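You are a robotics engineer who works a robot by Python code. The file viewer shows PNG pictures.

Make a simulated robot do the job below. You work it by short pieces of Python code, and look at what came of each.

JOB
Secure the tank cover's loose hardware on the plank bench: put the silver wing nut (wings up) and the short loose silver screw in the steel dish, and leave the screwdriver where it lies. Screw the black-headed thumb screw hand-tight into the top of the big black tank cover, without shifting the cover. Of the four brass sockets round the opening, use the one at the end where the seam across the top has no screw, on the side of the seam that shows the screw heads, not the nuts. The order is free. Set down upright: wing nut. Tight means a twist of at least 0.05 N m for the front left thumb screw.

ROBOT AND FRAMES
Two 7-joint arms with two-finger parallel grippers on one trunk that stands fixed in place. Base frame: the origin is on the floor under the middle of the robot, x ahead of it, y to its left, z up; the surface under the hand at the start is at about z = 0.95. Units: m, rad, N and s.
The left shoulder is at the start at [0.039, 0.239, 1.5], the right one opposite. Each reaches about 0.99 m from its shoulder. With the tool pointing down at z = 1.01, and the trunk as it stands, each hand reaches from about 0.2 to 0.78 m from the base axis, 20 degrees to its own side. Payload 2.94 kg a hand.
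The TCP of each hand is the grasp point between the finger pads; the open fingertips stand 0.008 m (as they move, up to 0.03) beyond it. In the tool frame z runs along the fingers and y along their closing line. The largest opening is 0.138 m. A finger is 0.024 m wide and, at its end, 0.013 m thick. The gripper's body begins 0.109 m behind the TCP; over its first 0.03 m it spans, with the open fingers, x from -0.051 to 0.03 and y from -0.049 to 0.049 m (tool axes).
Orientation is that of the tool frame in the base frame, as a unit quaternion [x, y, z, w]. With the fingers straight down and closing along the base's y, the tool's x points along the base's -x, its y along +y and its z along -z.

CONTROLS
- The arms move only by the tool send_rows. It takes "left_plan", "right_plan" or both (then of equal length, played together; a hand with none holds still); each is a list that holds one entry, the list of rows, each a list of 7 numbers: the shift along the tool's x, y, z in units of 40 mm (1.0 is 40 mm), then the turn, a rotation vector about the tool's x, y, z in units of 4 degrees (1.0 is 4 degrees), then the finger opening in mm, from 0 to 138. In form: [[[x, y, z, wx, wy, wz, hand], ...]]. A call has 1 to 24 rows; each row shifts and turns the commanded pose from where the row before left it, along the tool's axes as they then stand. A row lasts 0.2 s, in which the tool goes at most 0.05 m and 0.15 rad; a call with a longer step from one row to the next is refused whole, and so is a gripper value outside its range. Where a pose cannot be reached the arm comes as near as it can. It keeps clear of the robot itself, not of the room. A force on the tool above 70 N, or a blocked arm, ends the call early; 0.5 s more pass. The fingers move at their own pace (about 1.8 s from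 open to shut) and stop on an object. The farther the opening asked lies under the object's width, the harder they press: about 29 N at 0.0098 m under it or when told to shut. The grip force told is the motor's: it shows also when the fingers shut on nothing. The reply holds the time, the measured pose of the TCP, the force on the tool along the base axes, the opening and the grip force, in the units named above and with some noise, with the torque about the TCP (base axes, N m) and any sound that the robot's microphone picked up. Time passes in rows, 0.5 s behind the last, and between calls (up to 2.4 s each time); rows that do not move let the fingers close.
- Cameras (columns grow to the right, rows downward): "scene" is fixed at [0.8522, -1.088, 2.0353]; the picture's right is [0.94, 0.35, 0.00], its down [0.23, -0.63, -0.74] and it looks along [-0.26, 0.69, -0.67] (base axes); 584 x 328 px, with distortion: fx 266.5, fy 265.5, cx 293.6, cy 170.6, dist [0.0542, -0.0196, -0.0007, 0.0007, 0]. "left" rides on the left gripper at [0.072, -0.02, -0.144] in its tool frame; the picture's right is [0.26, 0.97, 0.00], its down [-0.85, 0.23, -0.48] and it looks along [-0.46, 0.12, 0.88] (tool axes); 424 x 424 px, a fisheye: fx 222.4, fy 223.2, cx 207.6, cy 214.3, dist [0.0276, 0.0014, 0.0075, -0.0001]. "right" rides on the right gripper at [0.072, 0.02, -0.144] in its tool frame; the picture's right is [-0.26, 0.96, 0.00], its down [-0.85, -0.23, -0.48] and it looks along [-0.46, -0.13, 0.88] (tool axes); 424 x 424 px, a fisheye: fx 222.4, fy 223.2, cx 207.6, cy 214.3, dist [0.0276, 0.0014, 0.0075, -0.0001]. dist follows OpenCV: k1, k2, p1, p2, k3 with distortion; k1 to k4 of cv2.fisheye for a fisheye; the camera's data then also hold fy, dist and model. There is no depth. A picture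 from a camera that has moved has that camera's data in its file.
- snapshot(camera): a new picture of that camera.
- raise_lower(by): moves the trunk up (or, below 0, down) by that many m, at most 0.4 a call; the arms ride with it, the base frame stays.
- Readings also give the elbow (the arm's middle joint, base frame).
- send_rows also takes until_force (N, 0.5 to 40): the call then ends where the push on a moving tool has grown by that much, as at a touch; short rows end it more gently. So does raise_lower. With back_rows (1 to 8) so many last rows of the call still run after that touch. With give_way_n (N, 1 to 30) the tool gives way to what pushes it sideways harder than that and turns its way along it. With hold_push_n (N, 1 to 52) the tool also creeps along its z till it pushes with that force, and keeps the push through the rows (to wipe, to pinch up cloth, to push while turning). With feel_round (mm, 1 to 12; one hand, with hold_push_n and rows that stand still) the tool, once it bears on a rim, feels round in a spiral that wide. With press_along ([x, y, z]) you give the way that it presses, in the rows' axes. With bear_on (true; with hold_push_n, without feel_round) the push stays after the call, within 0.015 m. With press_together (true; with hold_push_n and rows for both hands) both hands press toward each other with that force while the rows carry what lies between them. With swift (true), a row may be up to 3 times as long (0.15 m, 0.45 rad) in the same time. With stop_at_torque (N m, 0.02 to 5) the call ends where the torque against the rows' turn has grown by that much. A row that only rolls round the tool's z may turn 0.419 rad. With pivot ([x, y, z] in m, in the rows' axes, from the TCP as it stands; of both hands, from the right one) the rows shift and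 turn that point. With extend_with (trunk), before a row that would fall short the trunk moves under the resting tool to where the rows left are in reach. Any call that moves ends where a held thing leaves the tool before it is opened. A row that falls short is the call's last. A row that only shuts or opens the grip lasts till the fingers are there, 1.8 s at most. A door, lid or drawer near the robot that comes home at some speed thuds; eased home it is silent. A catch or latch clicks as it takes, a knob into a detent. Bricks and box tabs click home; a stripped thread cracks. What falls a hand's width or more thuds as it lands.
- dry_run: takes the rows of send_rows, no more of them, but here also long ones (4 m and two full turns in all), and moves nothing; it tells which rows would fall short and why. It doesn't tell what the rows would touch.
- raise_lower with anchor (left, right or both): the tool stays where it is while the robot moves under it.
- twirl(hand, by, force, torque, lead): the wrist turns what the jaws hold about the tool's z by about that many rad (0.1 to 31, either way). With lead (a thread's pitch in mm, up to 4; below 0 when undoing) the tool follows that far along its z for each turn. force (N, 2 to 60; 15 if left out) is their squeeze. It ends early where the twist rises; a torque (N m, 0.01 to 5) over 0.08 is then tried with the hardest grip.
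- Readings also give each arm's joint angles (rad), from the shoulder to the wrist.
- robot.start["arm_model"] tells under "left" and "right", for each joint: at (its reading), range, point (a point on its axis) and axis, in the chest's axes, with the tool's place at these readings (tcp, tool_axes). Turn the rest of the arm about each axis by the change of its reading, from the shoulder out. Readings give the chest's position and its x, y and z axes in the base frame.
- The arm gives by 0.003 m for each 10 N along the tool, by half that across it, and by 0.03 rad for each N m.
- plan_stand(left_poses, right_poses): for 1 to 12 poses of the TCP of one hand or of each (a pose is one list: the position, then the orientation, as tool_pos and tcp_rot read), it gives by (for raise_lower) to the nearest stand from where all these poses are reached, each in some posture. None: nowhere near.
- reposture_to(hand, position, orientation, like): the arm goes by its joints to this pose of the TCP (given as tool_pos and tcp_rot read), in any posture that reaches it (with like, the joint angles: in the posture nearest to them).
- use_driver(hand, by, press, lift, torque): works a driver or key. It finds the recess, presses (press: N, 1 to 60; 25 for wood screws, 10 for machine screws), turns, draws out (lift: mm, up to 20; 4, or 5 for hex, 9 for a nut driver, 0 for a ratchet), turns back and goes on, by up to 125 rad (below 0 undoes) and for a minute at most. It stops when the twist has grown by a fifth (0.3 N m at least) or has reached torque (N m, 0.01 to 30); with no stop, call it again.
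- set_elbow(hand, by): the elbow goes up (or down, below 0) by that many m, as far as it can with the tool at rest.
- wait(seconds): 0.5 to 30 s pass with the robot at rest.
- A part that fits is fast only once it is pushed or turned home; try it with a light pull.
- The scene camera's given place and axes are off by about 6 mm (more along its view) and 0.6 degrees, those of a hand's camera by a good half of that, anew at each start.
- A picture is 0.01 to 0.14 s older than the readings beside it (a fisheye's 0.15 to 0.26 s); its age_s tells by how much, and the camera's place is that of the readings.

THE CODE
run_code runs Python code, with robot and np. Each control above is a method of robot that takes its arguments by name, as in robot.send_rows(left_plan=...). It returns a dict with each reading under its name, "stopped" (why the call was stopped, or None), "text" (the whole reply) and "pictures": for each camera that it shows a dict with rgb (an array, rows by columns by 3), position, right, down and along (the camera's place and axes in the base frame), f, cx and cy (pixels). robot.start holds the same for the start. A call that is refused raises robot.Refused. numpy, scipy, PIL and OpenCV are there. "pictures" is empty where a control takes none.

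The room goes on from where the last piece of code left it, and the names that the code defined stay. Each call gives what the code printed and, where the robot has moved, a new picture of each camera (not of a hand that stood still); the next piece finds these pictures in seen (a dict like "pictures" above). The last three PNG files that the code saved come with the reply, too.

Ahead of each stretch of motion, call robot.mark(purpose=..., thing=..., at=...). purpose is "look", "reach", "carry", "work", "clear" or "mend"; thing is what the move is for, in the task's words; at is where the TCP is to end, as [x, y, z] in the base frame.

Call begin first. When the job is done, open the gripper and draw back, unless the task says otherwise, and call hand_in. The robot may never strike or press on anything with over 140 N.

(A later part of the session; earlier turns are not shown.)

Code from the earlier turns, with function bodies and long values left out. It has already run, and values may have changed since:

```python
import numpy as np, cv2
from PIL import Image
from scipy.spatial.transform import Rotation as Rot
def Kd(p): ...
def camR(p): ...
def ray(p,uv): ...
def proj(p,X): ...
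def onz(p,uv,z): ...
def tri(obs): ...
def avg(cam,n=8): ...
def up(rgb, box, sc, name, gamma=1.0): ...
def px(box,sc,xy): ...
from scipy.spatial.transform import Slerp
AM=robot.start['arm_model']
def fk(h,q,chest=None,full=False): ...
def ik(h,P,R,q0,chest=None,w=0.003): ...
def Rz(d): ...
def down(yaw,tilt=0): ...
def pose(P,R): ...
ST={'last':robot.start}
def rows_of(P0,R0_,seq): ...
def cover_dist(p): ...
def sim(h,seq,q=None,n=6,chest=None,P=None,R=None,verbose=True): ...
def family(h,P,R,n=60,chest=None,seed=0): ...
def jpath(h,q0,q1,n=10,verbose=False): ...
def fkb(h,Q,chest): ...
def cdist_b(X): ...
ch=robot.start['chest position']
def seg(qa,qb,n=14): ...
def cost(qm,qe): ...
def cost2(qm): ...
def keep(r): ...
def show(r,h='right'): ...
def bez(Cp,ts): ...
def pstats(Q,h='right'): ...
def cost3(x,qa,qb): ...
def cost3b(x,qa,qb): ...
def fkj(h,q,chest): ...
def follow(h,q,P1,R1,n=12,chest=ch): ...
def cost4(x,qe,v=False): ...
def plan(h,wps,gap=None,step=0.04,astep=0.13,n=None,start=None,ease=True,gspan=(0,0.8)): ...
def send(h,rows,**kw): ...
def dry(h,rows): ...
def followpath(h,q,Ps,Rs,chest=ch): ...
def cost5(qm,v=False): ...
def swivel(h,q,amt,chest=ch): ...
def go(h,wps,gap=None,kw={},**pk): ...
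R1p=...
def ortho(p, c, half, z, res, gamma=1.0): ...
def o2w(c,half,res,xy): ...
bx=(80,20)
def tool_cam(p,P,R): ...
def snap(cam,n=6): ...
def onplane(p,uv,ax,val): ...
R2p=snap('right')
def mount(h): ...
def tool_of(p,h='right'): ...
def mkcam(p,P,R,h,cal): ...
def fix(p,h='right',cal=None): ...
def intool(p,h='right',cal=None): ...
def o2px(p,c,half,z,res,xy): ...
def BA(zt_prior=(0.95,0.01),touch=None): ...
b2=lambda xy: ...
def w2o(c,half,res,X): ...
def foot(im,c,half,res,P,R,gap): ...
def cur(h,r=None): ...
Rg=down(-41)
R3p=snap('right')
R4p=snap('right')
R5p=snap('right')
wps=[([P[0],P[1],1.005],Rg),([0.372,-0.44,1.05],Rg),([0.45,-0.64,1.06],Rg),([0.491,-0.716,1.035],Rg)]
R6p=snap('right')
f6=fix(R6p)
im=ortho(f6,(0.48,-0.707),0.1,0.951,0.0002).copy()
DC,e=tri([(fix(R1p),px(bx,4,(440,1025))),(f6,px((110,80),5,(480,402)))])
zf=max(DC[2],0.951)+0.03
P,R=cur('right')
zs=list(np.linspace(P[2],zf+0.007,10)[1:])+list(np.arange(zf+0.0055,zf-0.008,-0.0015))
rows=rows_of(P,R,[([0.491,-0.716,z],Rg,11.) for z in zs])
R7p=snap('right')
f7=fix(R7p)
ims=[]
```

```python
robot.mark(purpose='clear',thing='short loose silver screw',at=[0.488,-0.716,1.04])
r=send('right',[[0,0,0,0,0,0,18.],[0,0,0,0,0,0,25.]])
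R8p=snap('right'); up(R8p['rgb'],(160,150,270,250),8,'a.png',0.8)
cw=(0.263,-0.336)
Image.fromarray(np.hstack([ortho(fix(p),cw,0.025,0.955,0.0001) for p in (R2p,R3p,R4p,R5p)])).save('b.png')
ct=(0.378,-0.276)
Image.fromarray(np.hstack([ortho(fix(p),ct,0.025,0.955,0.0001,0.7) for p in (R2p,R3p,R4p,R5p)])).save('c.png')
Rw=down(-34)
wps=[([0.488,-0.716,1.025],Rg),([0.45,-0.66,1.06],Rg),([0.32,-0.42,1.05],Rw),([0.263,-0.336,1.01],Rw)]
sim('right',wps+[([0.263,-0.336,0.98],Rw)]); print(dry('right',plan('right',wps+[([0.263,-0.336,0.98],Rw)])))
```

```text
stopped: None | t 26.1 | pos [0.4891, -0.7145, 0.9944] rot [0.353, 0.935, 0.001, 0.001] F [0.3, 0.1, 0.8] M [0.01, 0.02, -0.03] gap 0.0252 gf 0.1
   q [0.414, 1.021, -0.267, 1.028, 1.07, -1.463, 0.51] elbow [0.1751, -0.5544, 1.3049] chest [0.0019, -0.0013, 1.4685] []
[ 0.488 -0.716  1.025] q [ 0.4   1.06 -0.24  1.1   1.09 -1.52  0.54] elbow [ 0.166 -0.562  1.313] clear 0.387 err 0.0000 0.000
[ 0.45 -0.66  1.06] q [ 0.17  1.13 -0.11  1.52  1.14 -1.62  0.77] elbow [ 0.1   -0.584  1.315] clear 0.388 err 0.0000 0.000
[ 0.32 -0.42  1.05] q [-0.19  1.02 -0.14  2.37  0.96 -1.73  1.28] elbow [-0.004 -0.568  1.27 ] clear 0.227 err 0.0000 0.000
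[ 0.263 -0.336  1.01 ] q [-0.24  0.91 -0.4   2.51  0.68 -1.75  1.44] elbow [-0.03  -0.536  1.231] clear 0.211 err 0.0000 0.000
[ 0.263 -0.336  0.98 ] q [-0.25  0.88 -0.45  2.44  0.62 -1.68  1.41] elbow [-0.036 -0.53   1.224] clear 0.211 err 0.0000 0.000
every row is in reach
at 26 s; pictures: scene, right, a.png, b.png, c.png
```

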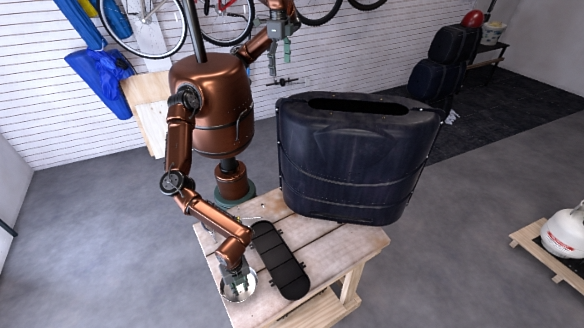

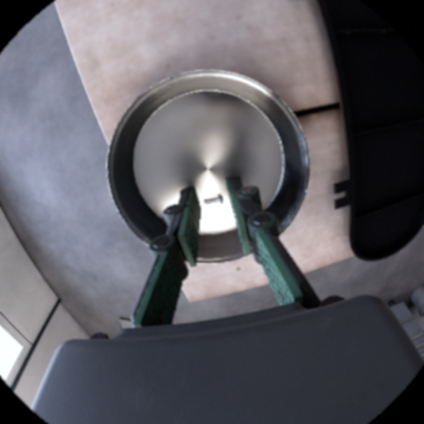

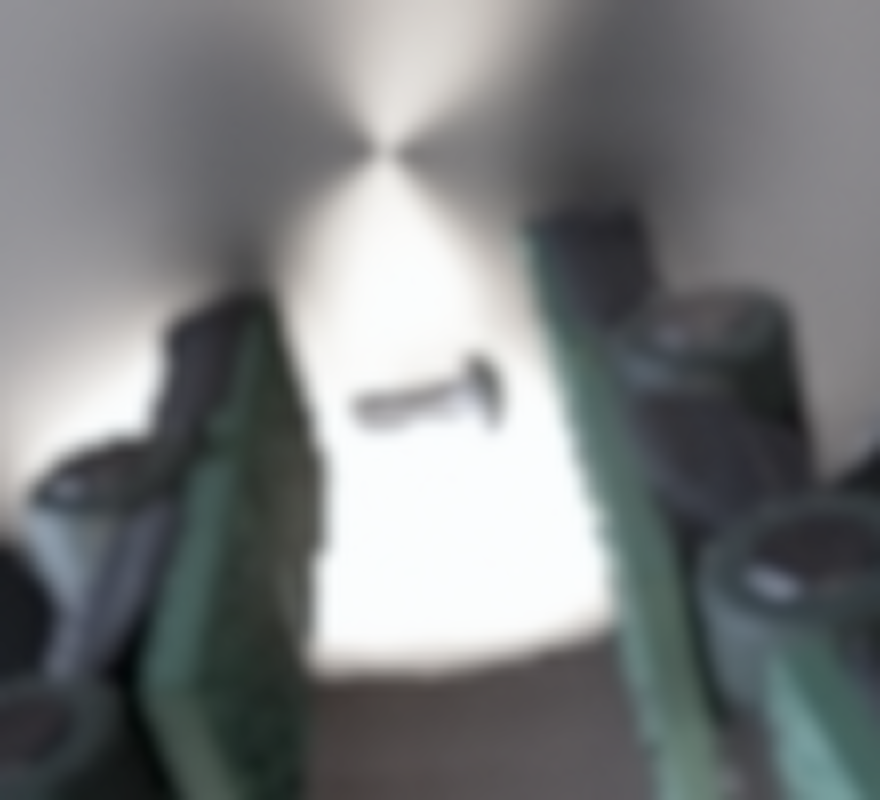

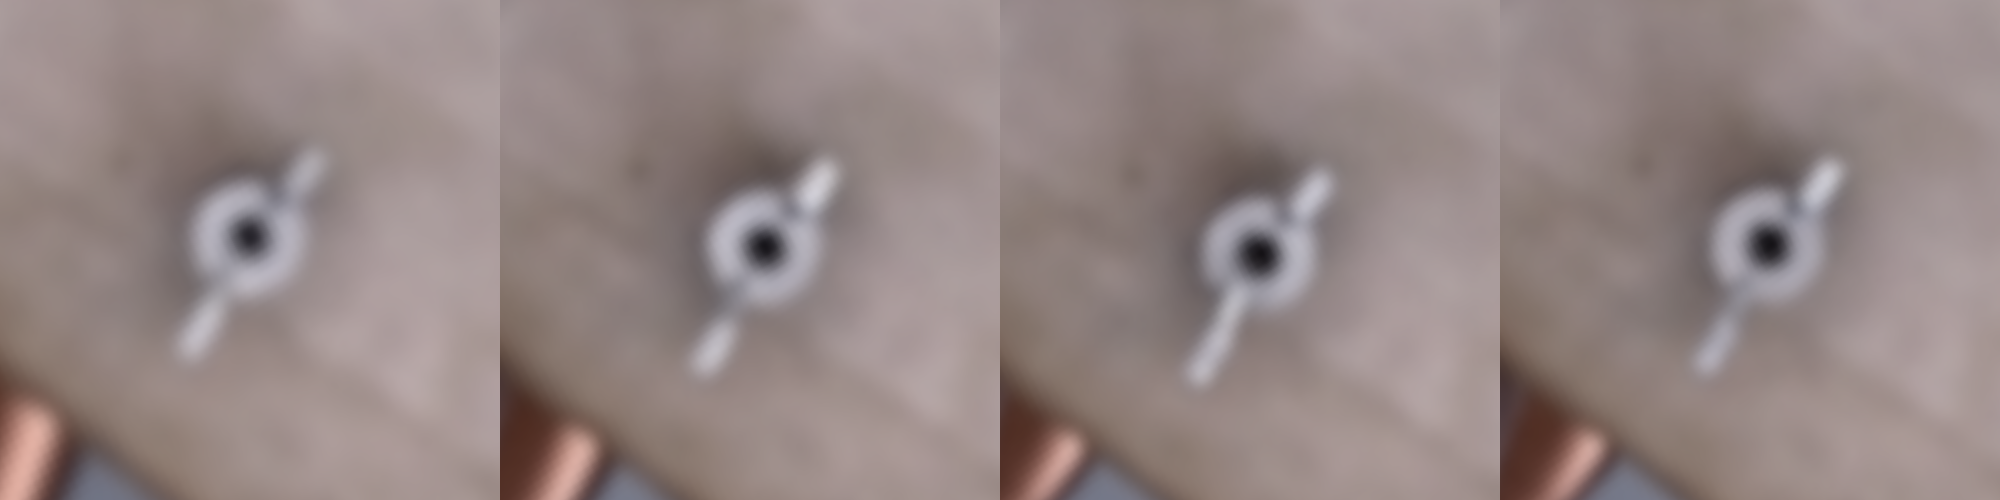

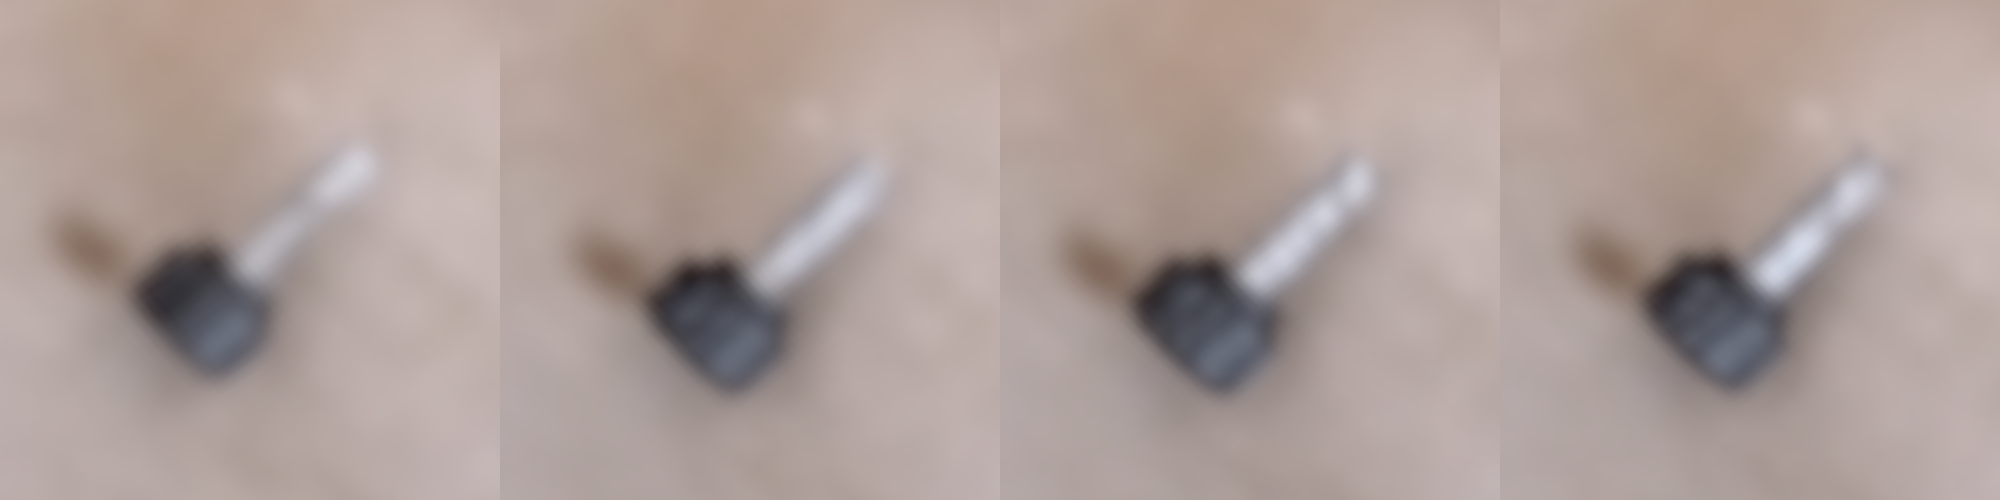

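```python
Rw=down(-31)
robot.mark(purpose='reach',thing='silver wing nut',at=[0.2635,-0.337,0.981])
wps=[([0.488,-0.716,1.03],Rg),([0.45,-0.66,1.065],Rg),([0.32,-0.42,1.05],Rw),([0.2635,-0.337,1.004],Rw)]
r=go('right',wps,gap=24,step=0.035)
R9p=snap('right'); f9=fix(R9p); P,R=tool_of(R9p); print(P)
im=ortho(f9,cw,0.04,0.955,0.0001,0.8).copy(); foot(im,cw,0.04,0.0001,P+R[:,2]*0.05,R,0.024); Image.fromarray(im).save('a.png')
```

```text
16 rows
stopped: None | t 29.9 | pos [0.2648, -0.3387, 1.0051] rot [0.267, 0.964, 0.002, -0.001] F [-0.2, -0.5, 0.5] M [0.02, 0.0, 0.01] gap 0.0252 gf 0.2
   q [-0.239, 0.922, -0.403, 2.491, 0.689, -1.719, 1.377] elbow [-0.0325, -0.538, 1.2333] chest [0.0021, -0.0012, 1.4685] []
[ 0.2636 -0.3386  1.0045]
at 30 s; pictures: scene, right, a.png
```

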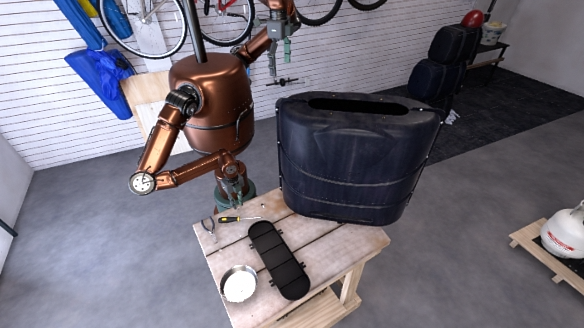

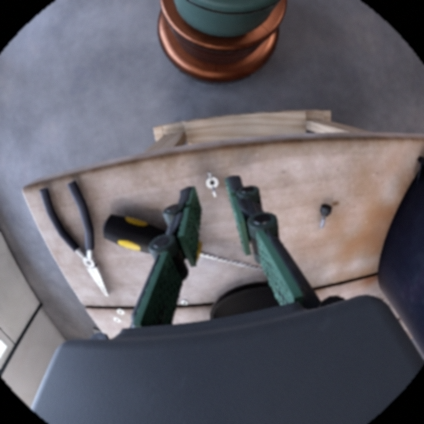

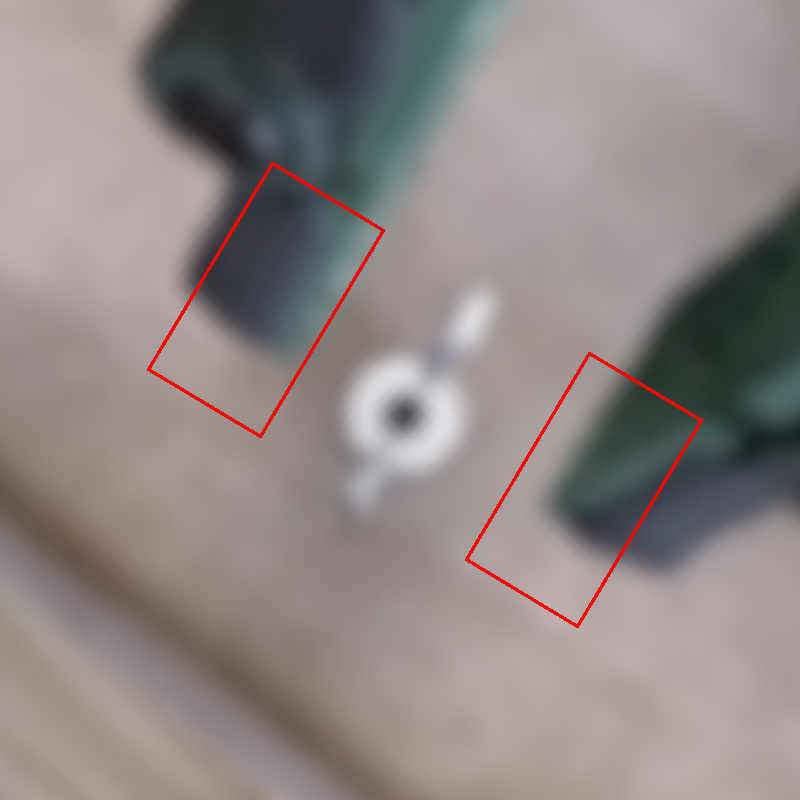

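```python
rows=plan('right',[([0.2622,-0.337,0.9805],Rw)],gap=20,step=0.007,gspan=(0,0.01))
rows+=[[0,0,0,0,0,0,20.],[0,0,0,0,0,0,14.],[0,0,0,0,0,0,6.]]
r=send('right',rows)
R10p=snap('right'); print(tool_of(R10p)[0]); up(R10p['rgb'],(160,150,270,250),10,'a.png',0.8)
```

```text
stopped: None | t 32.2 | pos [0.2639, -0.3354, 0.9819] rot [0.266, 0.964, -0.002, 0.001] F [0.5, 0.4, 0.5] M [0.04, 0.01, 0.0] gap 0.0113 gf 11.9
   q [-0.246, 0.895, -0.457, 2.443, 0.621, -1.679, 1.363] elbow [-0.0339, -0.5299, 1.2265] chest [0.0018, -0.0011, 1.4684] []
[ 0.262  -0.3347  0.9825]
at 32 s; pictures: scene, right, a.png
```

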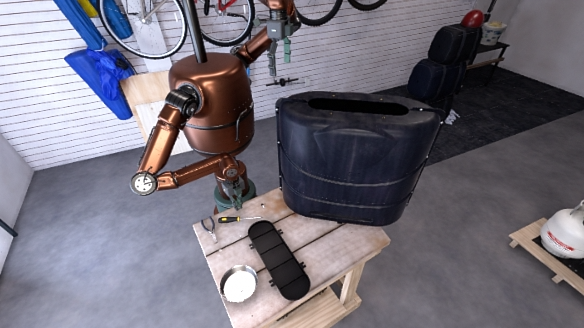

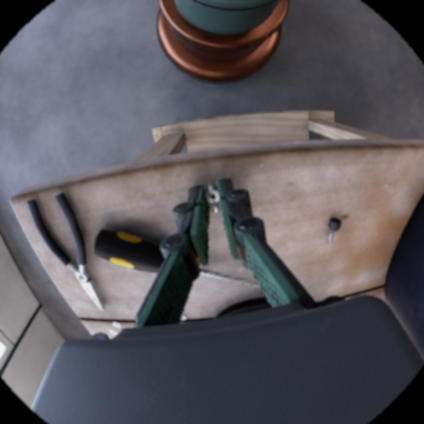

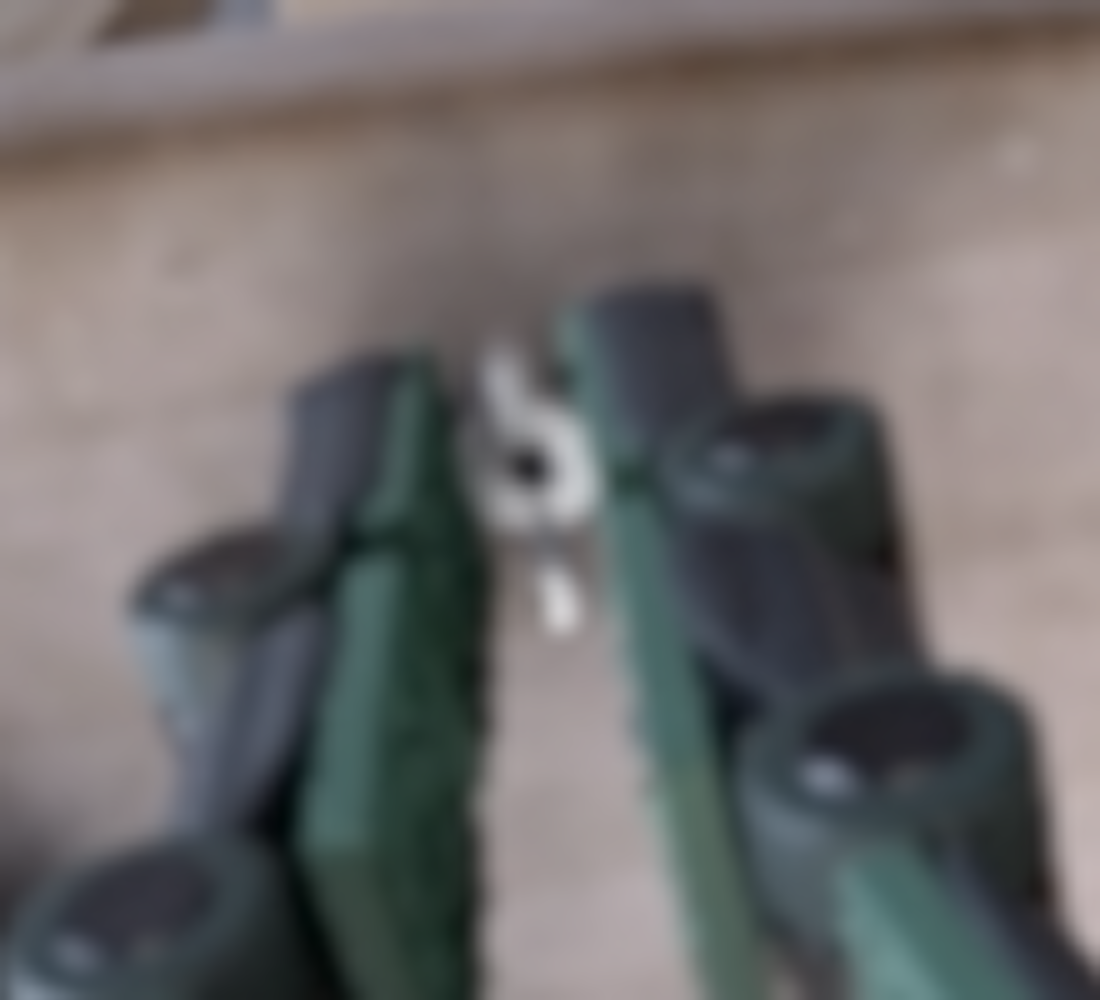

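```python
robot.mark(purpose='carry',thing='silver wing nut',at=[0.461,-0.690,0.995])
wps=[([0.264,-0.337,1.0],Rw),([0.305,-0.39,1.045],Rw),([0.42,-0.62,1.065],Rw),([0.459,-0.687,1.04],Rw),([0.461,-0.690,1.006],Rw)]
r=go('right',wps,step=0.028)
R11p=snap('right'); print(tool_of(R11p)[0]); up(R11p['rgb'],(160,150,270,250),10,'a.png',0.8)
```

```text
19 rows
stopped: None | t 36.5 | pos [0.4607, -0.6911, 1.0045] rot [0.27, 0.963, 0.0, 0.0] F [-1.1, 0.0, 0.1] M [0.01, 0.03, -0.01] gap 0.0113 gf 12.6
   q [0.262, 1.073, -0.211, 1.279, 1.1, -1.497, 0.464] elbow [0.1266, -0.5693, 1.3013] chest [0.0019, -0.0013, 1.4685] []
[ 0.4603 -0.6914  1.0043]
at 37 s; pictures: scene, right, a.png
```

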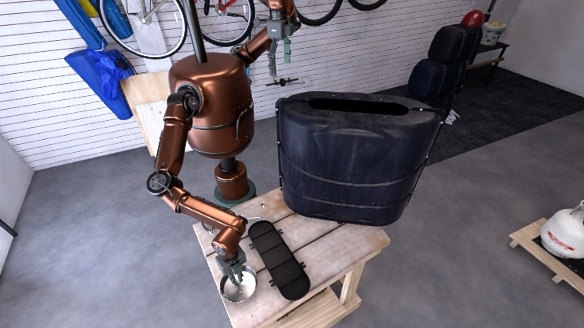

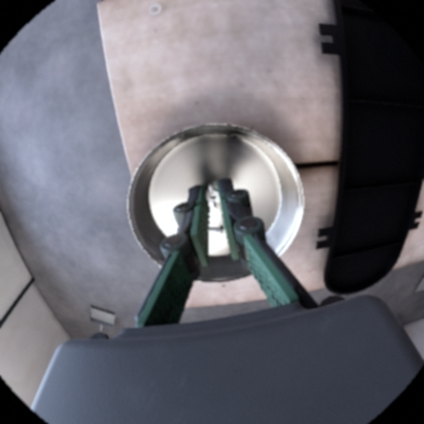

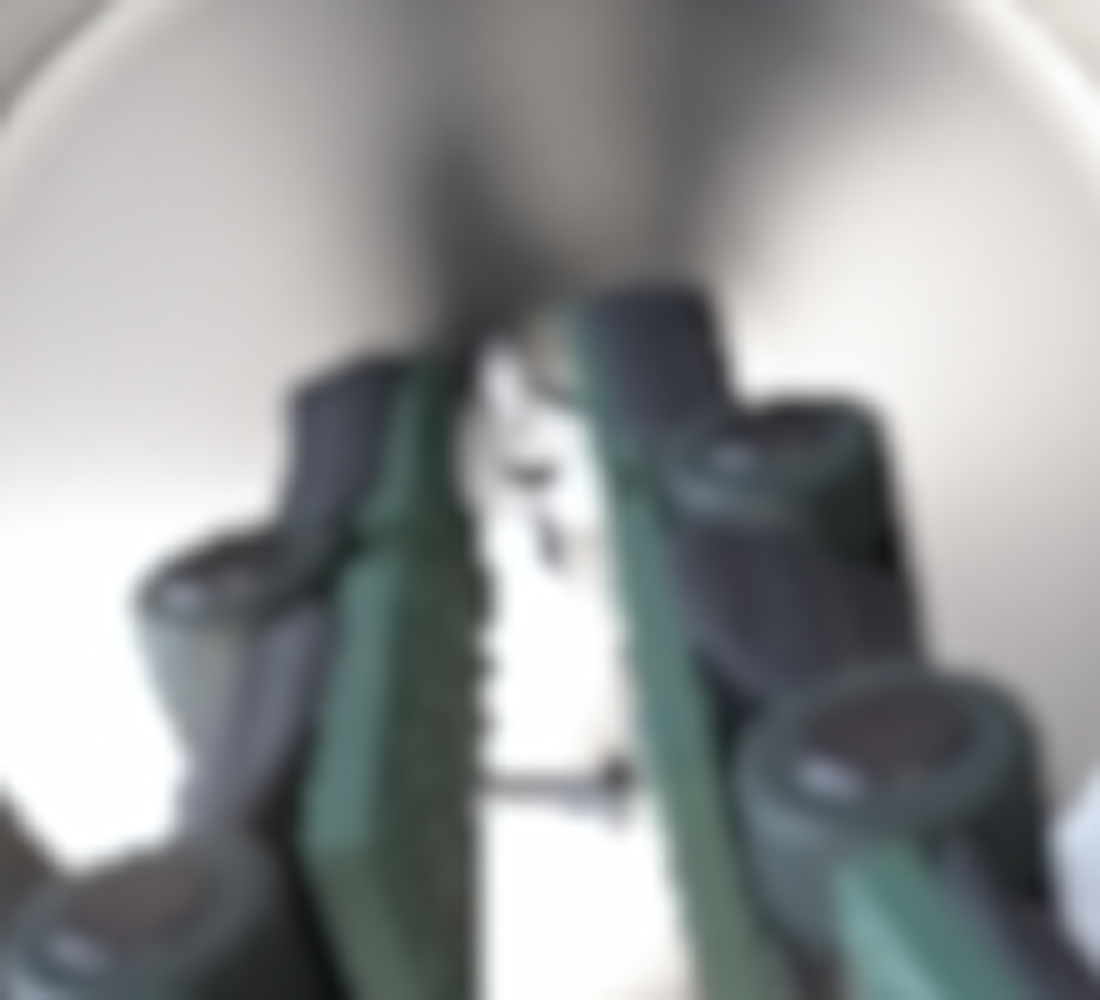

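```python
r=send('right',[[0,0,0.0012/0.04,0,0,0,6.]]*13,until_force=1.5)
if r['stopped'] and r['right_tool_pos'][2]<0.9995:
    robot.mark(purpose='clear',thing='silver wing nut',at=[0.461,-0.690,1.04])
    r=send('right',[[0,0,0,0,0,0,13.],[0,0,0,0,0,0,24.]])
R12p=snap('right'); print(tool_of(R12p)[0]); up(R12p['rgb'],(160,150,270,250),10,'a.png',1.5)
```

```text
stopped: stopped in row 10 (right hand): the force on the tool changed by as much as was asked; the commanded pose now lies on the row's line, as far along as the tool got | t 38.9 | pos [0.4616, -0.6917, 0.9948] rot [0.27, 0.963, 0.0, 0.0] F [-1.0, 0.3, 0.4] M [0.02, 0.01, 0.01] gap 0.0113 gf 11.8
   q [0.262, 1.063, -0.218, 1.264, 1.091, -1.484, 0.459] elbow [0.1271, -0.5677, 1.2963] chest [0.002, -0.0015, 1.4684] []
stopped: None | t 39.7 | pos [0.4601, -0.6922, 0.9951] rot [0.271, 0.963, 0.0, 0.0] F [0.3, 0.0, 0.0] M [0.01, 0.01, -0.02] gap 0.024 gf 0.1
   q [0.265, 1.061, -0.22, 1.258, 1.091, -1.482, 0.456] elbow [0.1271, -0.5677, 1.296] chest [0.0019, -0.0013, 1.4684] []
[ 0.4609 -0.6916  0.9946]
at 40 s; pictures: scene, right, a.png
```

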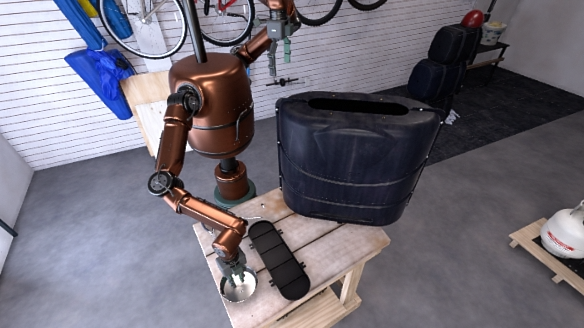

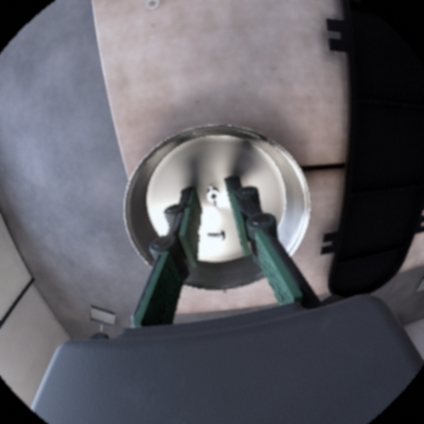

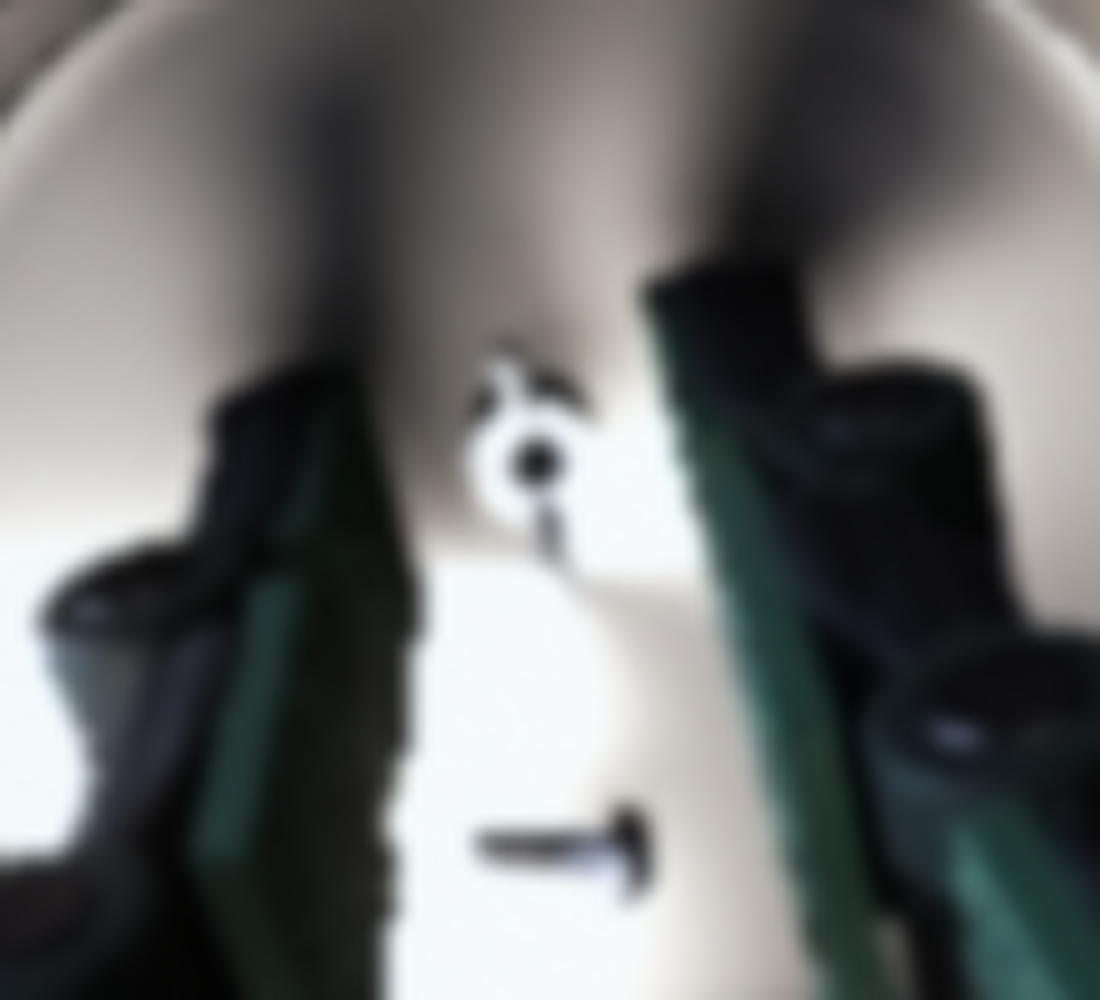

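```python
views=[R1p,R2p,R4p,R9p,R10p]
Image.fromarray(np.hstack([ortho(fix(p),ct,0.02,0.955,0.0001,0.7) for p in views])).save('a.png')
HD=np.array([0.3715,-0.2725,0.9565])
def pick_pose(theta,flip,yaw=-45,a=0.0045,HD=HD):
    R=down(yaw,-theta)
    if flip: R=R@Rz(180)
    sg=-1 if flip else 1
    th=np.radians(theta); b=(HD[2]-0.9503-a*np.cos(th))/np.sin(th)
    return HD-R@np.array([sg*(0.012-b),0,0.0297-a]),R
def simrows(h,rows,q=None,start=None,every=0):
    q=np.array(ST['last'][h+'_joint angles']) if q is None else q; chest=ST['last']['chest position']
    P,R=start or fk(h,q,chest); Ps=[];Rs=[]
    for w in rows:
        P=P+R@np.array(w[:3])*0.04; R=R@Rot.from_rotvec(np.radians(np.array(w[3:6])*4)).as_matrix(); Ps.append(P);Rs.append(R)
    qs,md,me=followpath(h,q,Ps,Rs,chest)
    if every:
        for i in range(0,len(qs),every): print('   ',np.round(Ps[i],2),np.round(qs[i],2),np.round(fkj(h,qs[i],np.array(chest))[2][3],2))
    X=fkb(h,qs,chest)[0]; XX=np.concatenate([X[:,2:7],(X[:,2:6]+X[:,3:7])/2],1)
    print('end q',np.round(qs[-1],2),'elbow',np.round(X[-1,3],2),'wrist',np.round(X[-1,5],2),'clear %.3f err %.4f'%(cdist_b(XX).min(),me)); return qs
for flip in (0,1):
    for th in (35,45,55,65):
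        Pp,Rp=pick_pose(th,flip)
        Rmid=Slerp([0,1],Rot.from_matrix([Rw,down(50) if flip else down(-40)]))
        wps=[([0.461,-0.69,1.04],Rw),([0.42,-0.5,1.09],down(50) if flip else down(-40)),(Pp+[0,0,0.04],Rp),(Pp,Rp)]
        print('flip',flip,'theta',th); simrows('right',plan('right',wps,n=40)); print('    ',dry('right',plan('right',wps,n=24)))
```

```text
flip 0 theta 35
end q [ 0.13  0.7  -1.09  2.22 -0.15 -1.87  1.92] elbow [ 0.09 -0.47  1.17] wrist [ 0.26 -0.16  1.19] clear 0.120 err 0.0013
     every row is in reach
flip 0 theta 45
end q [ 0.13  0.65 -1.2   2.13 -0.37 -1.9   1.96] elbow [ 0.08 -0.45  1.16] wrist [ 0.24 -0.14  1.16] clear 0.129 err 0.0038
     every row is in reach
flip 0 theta 55
end q [ 0.12  0.6  -1.27  2.   -0.57 -1.93  1.99] elbow [ 0.08 -0.43  1.15] wrist [ 0.21 -0.11  1.13] clear 0.136 err 0.0101
     every row is in reach
flip 0 theta 65
end q [ 0.1   0.54 -1.31  1.86 -0.75 -1.94  2.03] elbow [ 0.07 -0.42  1.14] wrist [ 0.2  -0.09  1.08] clear 0.141 err 0.0137
     every row is in reach
flip 1 theta 35
end q [ 0.43  0.86 -1.42  2.27  0.07 -1.86 -0.87] elbow [ 0.17 -0.5   1.23] wrist [ 0.26 -0.16  1.19] clear 0.110 err 0.0017
     every row is in reach
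flip 1 theta 45
end q [ 0.49  0.79 -1.59  2.2  -0.07 -1.98 -0.77] elbow [ 0.19 -0.48  1.22] wrist [ 0.24 -0.14  1.16] clear 0.112 err 0.0313
     every row is in reach
flip 1 theta 55
end q [ 0.5   0.7  -1.7   2.08 -0.19 -2.01 -0.72] elbow [ 0.2  -0.46  1.21] wrist [ 0.21 -0.11  1.13] clear 0.112 err 0.0805
     every row is in reach
flip 1 theta 65
end q [ 0.43  0.62 -1.7   1.93 -0.37 -2.01 -0.76] elbow [ 0.18 -0.43  1.18] wrist [ 0.19 -0.09  1.09] clear 0.110 err 0.1309
     every row is in reach
at 40 s; pictures: scene, a.png
```

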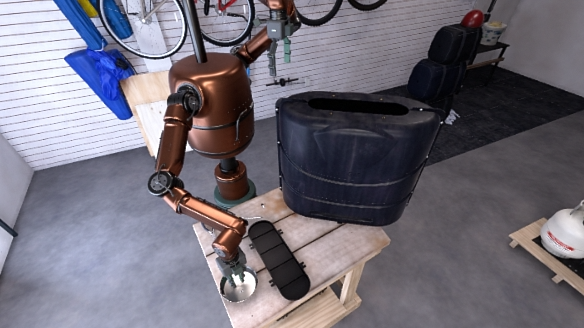

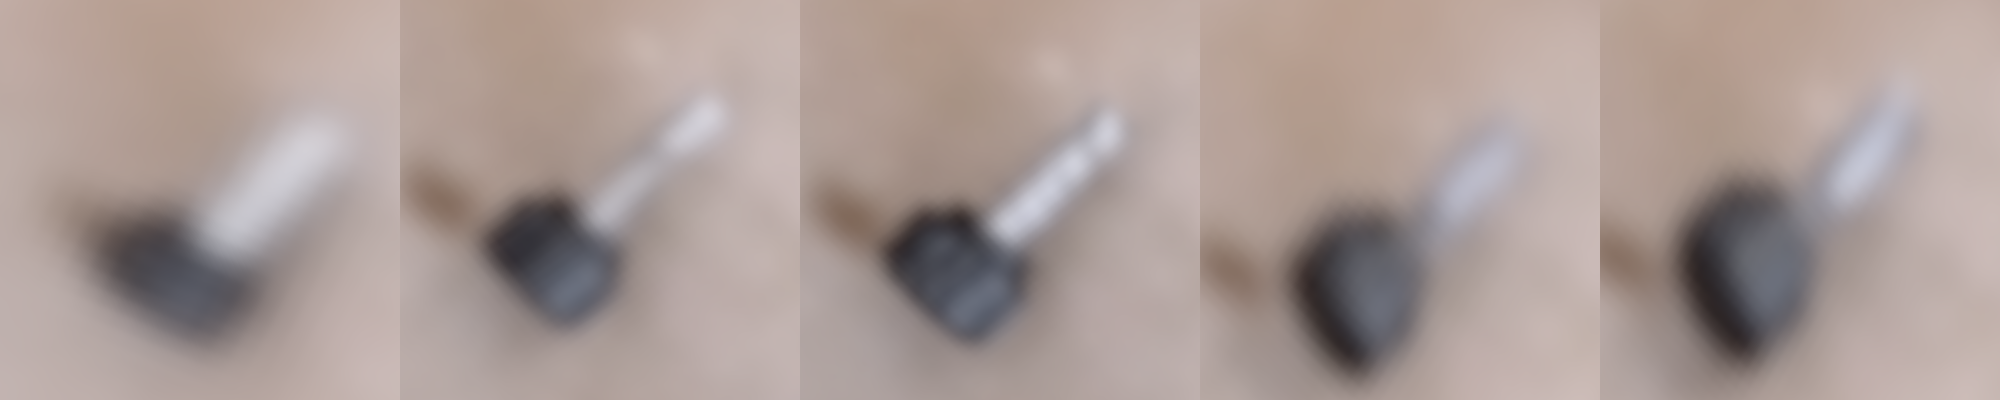

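```python
def followpath(h,q,Ps,Rs,chest=ch):
    md=9;rgl=np.array(AM[h]['range']);chest=np.array(chest);me=0;qs=[]
    for Pt,Rt in zip(Ps,Rs):
        for _ in range(4):
            P,R,pts,J=fkj(h,q,chest); e=np.r_[Pt-P,0.3*cv2.Rodrigues(Rt@R.T)[0].ravel()]
            dq=J.T@np.linalg.solve(J@J.T+1e-5*np.eye(6),e)
            bad=(q+dq<rgl[:,0])|(q+dq>rgl[:,1])
            if bad.any():
                d0=np.where(bad,np.clip(q+dq,rgl[:,0],rgl[:,1])-q,0); J2=J*(~bad); dq=d0+J2.T@np.linalg.solve(J2@J2.T+1e-4*np.eye(6),e-J@d0)
            q=np.clip(q+dq,rgl[:,0],rgl[:,1])
        md=min(md,cdist_b(pts[2:]).min()); me=max(me,np.linalg.norm(e)); qs.append(q)
    return np.array(qs),md,me
for flip in (1,):
    for th in (60,65,70,75,80,85):
        Pp,Rp=pick_pose(th,flip)
        wps=[([0.461,-0.69,1.04],Rw),([0.42,-0.52,1.07],down(50)),([0.37,-0.35,1.03],pick_pose(30,1,yaw=-60)[1]),(Pp+[0,0,0.03],Rp),(Pp,Rp)]
        print('flip',flip,'theta',th); simrows('right',plan('right',wps,n=40),every=5 if th==70 else 0); print('    ',dry('right',plan('right',wps,n=24)))
```

```text
flip 1 theta 60
end q [ 1.22  0.38 -2.45  2.16  0.64 -1.98  0.22] elbow [ 0.39 -0.3   1.34] wrist [ 0.2  -0.1   1.11] clear 0.094 err 0.0004
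     every row is in reach
flip 1 theta 65
end q [ 1.26  0.26 -2.53  2.12  0.77 -1.98  0.34] elbow [ 0.39 -0.25  1.34] wrist [ 0.2  -0.09  1.08] clear 0.059 err 0.0004
     every row is in reach
flip 1 theta 70
    [ 0.46 -0.69  1.01] [ 0.26  1.08 -0.2   1.29  1.1  -1.51  0.47] [ 0.13 -0.57  1.3 ]
    [ 0.45 -0.64  1.06] [ 0.15  1.18 -0.15  1.6   1.19 -1.57  0.28] [ 0.09 -0.59  1.33]
    [ 0.44 -0.58  1.07] [ 0.08  1.22 -0.18  1.82  1.21 -1.55 -0.02] [ 0.07 -0.6   1.34]
    [ 0.42 -0.53  1.07] [ 0.08  1.25 -0.25  1.98  1.21 -1.54 -0.35] [ 0.07 -0.6   1.35]
    [ 0.41 -0.47  1.07] [ 0.13  1.26 -0.37  2.1   1.18 -1.56 -0.67] [ 0.08 -0.6   1.35]
    [ 0.39 -0.41  1.05] [ 0.21  1.2  -0.62  2.28  0.92 -1.65 -0.85] [ 0.1  -0.59  1.33]
    [ 0.37 -0.35  1.03] [ 0.31  1.01 -1.08  2.38  0.3  -1.89 -0.85] [ 0.14 -0.55  1.27]
    [ 0.36 -0.29  1.02] [ 1.27  0.55 -2.4   2.32  0.61 -1.99  0.19] [ 0.39 -0.35  1.38]
end q [ 1.25  0.17 -2.57  2.06  0.87 -2.01  0.4 ] elbow [ 0.38 -0.22  1.33] wrist [ 0.19 -0.09  1.06] clear 0.036 err 0.0011
     every row is in reach
flip 1 theta 75
end q [ 1.26  0.1  -2.57  1.99  0.97 -2.01  0.41] elbow [ 0.38 -0.2   1.33] wrist [ 0.2  -0.07  1.05] clear 0.026 err 0.0161
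     every row is in reach
flip 1 theta 80
end q [ 1.26  0.05 -2.57  1.93  1.06 -2.01  0.42] elbow [ 0.38 -0.18  1.32] wrist [ 0.2  -0.06  1.03] clear 0.022 err 0.0323
     right hand would fall short: row 23, 24 (row 23: joint 3, 6 at its end (1 is at the shoulder); short by 0.028 m and 0.157 rad; another posture of the arm reaches the last pose; with extend_with the robot looks for a place from which the rows are in reach)
flip 1 theta 85
end q [ 1.27  0.01 -2.57  1.88  1.14 -2.01  0.43] elbow [ 0.37 -0.17  1.32] wrist [ 0.21 -0.05  1.03] clear 0.021 err 0.0495
     right hand would fall short: row 22, 23, 24 (row 22: joint 3, 6 at its end (1 is at the shoulder); short by 0.008 m and 0.087 rad; another posture of the arm reaches the last pose; with extend_with the robot looks for a place from which the rows are in reach)
at 40 s; pictures: scene
```

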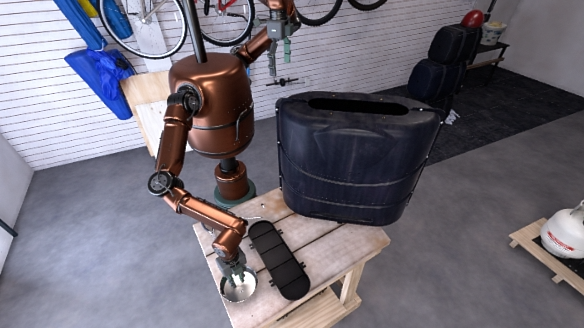

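```python
def simrows(h,rows,q=None,chest=None,every=0,quiet=False):
    q=np.array(ST['last'][h+'_joint angles']) if q is None else q; chest=np.array(ST['last']['chest position'] if chest is None else chest)
    P,R=fk(h,q,chest); Ps=[];Rs=[]
    for w in rows:
        P=P+R@np.array(w[:3])*0.04; R=R@Rot.from_rotvec(np.radians(np.array(w[3:6])*4)).as_matrix(); Ps.append(P);Rs.append(R)
    qs,md,me=followpath(h,q,Ps,Rs,chest)
    X=fkb(h,qs,chest)[0]; XX=np.concatenate([X[:,2:7],(X[:,2:6]+X[:,3:7])/2],1)
    if every:
        for i in range(0,len(qs),every): print('   ',np.round(Ps[i],2),np.round(qs[i],2),np.round(X[i,3],2),np.round(X[i,5],2),round(cdist_b(XX[i]).min(),3))
    if not quiet: print('end q',np.round(qs[-1],2),'elbow',np.round(X[-1,3],2),'wrist',np.round(X[-1,5],2),'clear %.3f err %.4f maxJ6 %.2f'%(cdist_b(XX).min(),me,np.abs(qs[:,5]).max()))
    return qs
ch2=np.array(ST['last']['chest position'])+[0,0,0.09]; qd=np.array(ST['last']['right_joint angles']); st=fk('right',qd,ch2); st=(st[0],Rot.from_matrix(st[1]).as_matrix())
for th in (55,60,65,70,75):
    Pp,Rp=pick_pose(th,1)
    for nm,wps in (('A',[([0.42,-0.52,1.05],down(50)),([0.37,-0.35,1.02],pick_pose(30,1,yaw=-60)[1]),(Pp+[0,0,0.025],Rp),(Pp,Rp)]),
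                   ('B',[([0.40,-0.47,1.04],down(-40,-th/2)@Rz(-90)),(Pp+[0,0,0.025],Rp),(Pp,Rp)]),
                   ('C',[([0.40,-0.47,1.04],down(-40,-th*0.8)@Rz(-90)),(Pp+[0,0,0.025],Rp),(Pp,Rp)])):
        print(th,nm,end=' '); qs=simrows('right',plan('right',wps,n=40,start=st),qd,ch2)
```

```text
55 A end q [ 0.3   0.61 -1.56  1.77 -0.36 -1.86 -0.79] elbow [ 0.14 -0.43  1.25] wrist [ 0.21 -0.11  1.12] clear 0.119 err 0.0000 maxJ6 1.91
55 B end q [ 0.32  0.61 -1.59  1.77 -0.34 -1.87 -0.77] elbow [ 0.14 -0.43  1.25] wrist [ 0.21 -0.11  1.12] clear 0.145 err 0.0000 maxJ6 1.92
55 C end q [ 0.27  0.6  -1.52  1.76 -0.4  -1.85 -0.82] elbow [ 0.13 -0.43  1.25] wrist [ 0.21 -0.11  1.12] clear 0.157 err 0.0000 maxJ6 1.90
60 A end q [ 0.3   0.56 -1.59  1.69 -0.42 -1.9  -0.76] elbow [ 0.14 -0.42  1.24] wrist [ 0.2 -0.1  1.1] clear 0.119 err 0.0000 maxJ6 1.94
60 B end q [ 0.3   0.57 -1.6   1.69 -0.41 -1.9  -0.75] elbow [ 0.14 -0.42  1.24] wrist [ 0.2 -0.1  1.1] clear 0.149 err 0.0000 maxJ6 1.96
60 C end q [ 0.24  0.55 -1.52  1.68 -0.49 -1.87 -0.82] elbow [ 0.12 -0.42  1.23] wrist [ 0.2 -0.1  1.1] clear 0.163 err 0.0000 maxJ6 1.92
65 A end q [ 0.3   0.52 -1.62  1.6  -0.47 -1.94 -0.73] elbow [ 0.13 -0.4   1.23] wrist [ 0.19 -0.09  1.08] clear 0.120 err 0.0000 maxJ6 1.98
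65 B end q [ 0.28  0.52 -1.61  1.6  -0.48 -1.93 -0.74] elbow [ 0.13 -0.4   1.23] wrist [ 0.19 -0.09  1.08] clear 0.153 err 0.0000 maxJ6 1.99
65 C end q [ 0.2   0.51 -1.5   1.58 -0.59 -1.88 -0.82] elbow [ 0.1  -0.4   1.22] wrist [ 0.19 -0.09  1.08] clear 0.169 err 0.0000 maxJ6 1.93
70 A end q [ 0.28  0.48 -1.63  1.51 -0.54 -1.96 -0.72] elbow [ 0.13 -0.39  1.23] wrist [ 0.19 -0.09  1.06] clear 0.120 err 0.0000 maxJ6 2.00
70 B end q [ 0.26  0.48 -1.61  1.5  -0.56 -1.95 -0.74] elbow [ 0.12 -0.39  1.22] wrist [ 0.19 -0.09  1.06] clear 0.157 err 0.0000 maxJ6 2.01
70 C end q [ 0.17  0.46 -1.48  1.48 -0.68 -1.88 -0.82] elbow [ 0.09 -0.39  1.22] wrist [ 0.19 -0.09  1.06] clear 0.174 err 0.0000 maxJ6 1.93
75 A end q [ 0.23  0.43 -1.59  1.39 -0.64 -1.96 -0.73] elbow [ 0.11 -0.37  1.22] wrist [ 0.18 -0.08  1.04] clear 0.120 err 0.0000 maxJ6 2.00
75 B end q [ 0.22  0.43 -1.58  1.39 -0.65 -1.95 -0.74] elbow [ 0.11 -0.37  1.21] wrist [ 0.18 -0.08  1.04] clear 0.159 err 0.0000 maxJ6 2.01
75 C end q [ 0.14  0.41 -1.45  1.37 -0.78 -1.88 -0.81] elbow [ 0.08 -0.37  1.21] wrist [ 0.18 -0.08  1.04] clear 0.178 err 0.0000 maxJ6 1.93
at 40 s; pictures: none, as the robot has not moved
```

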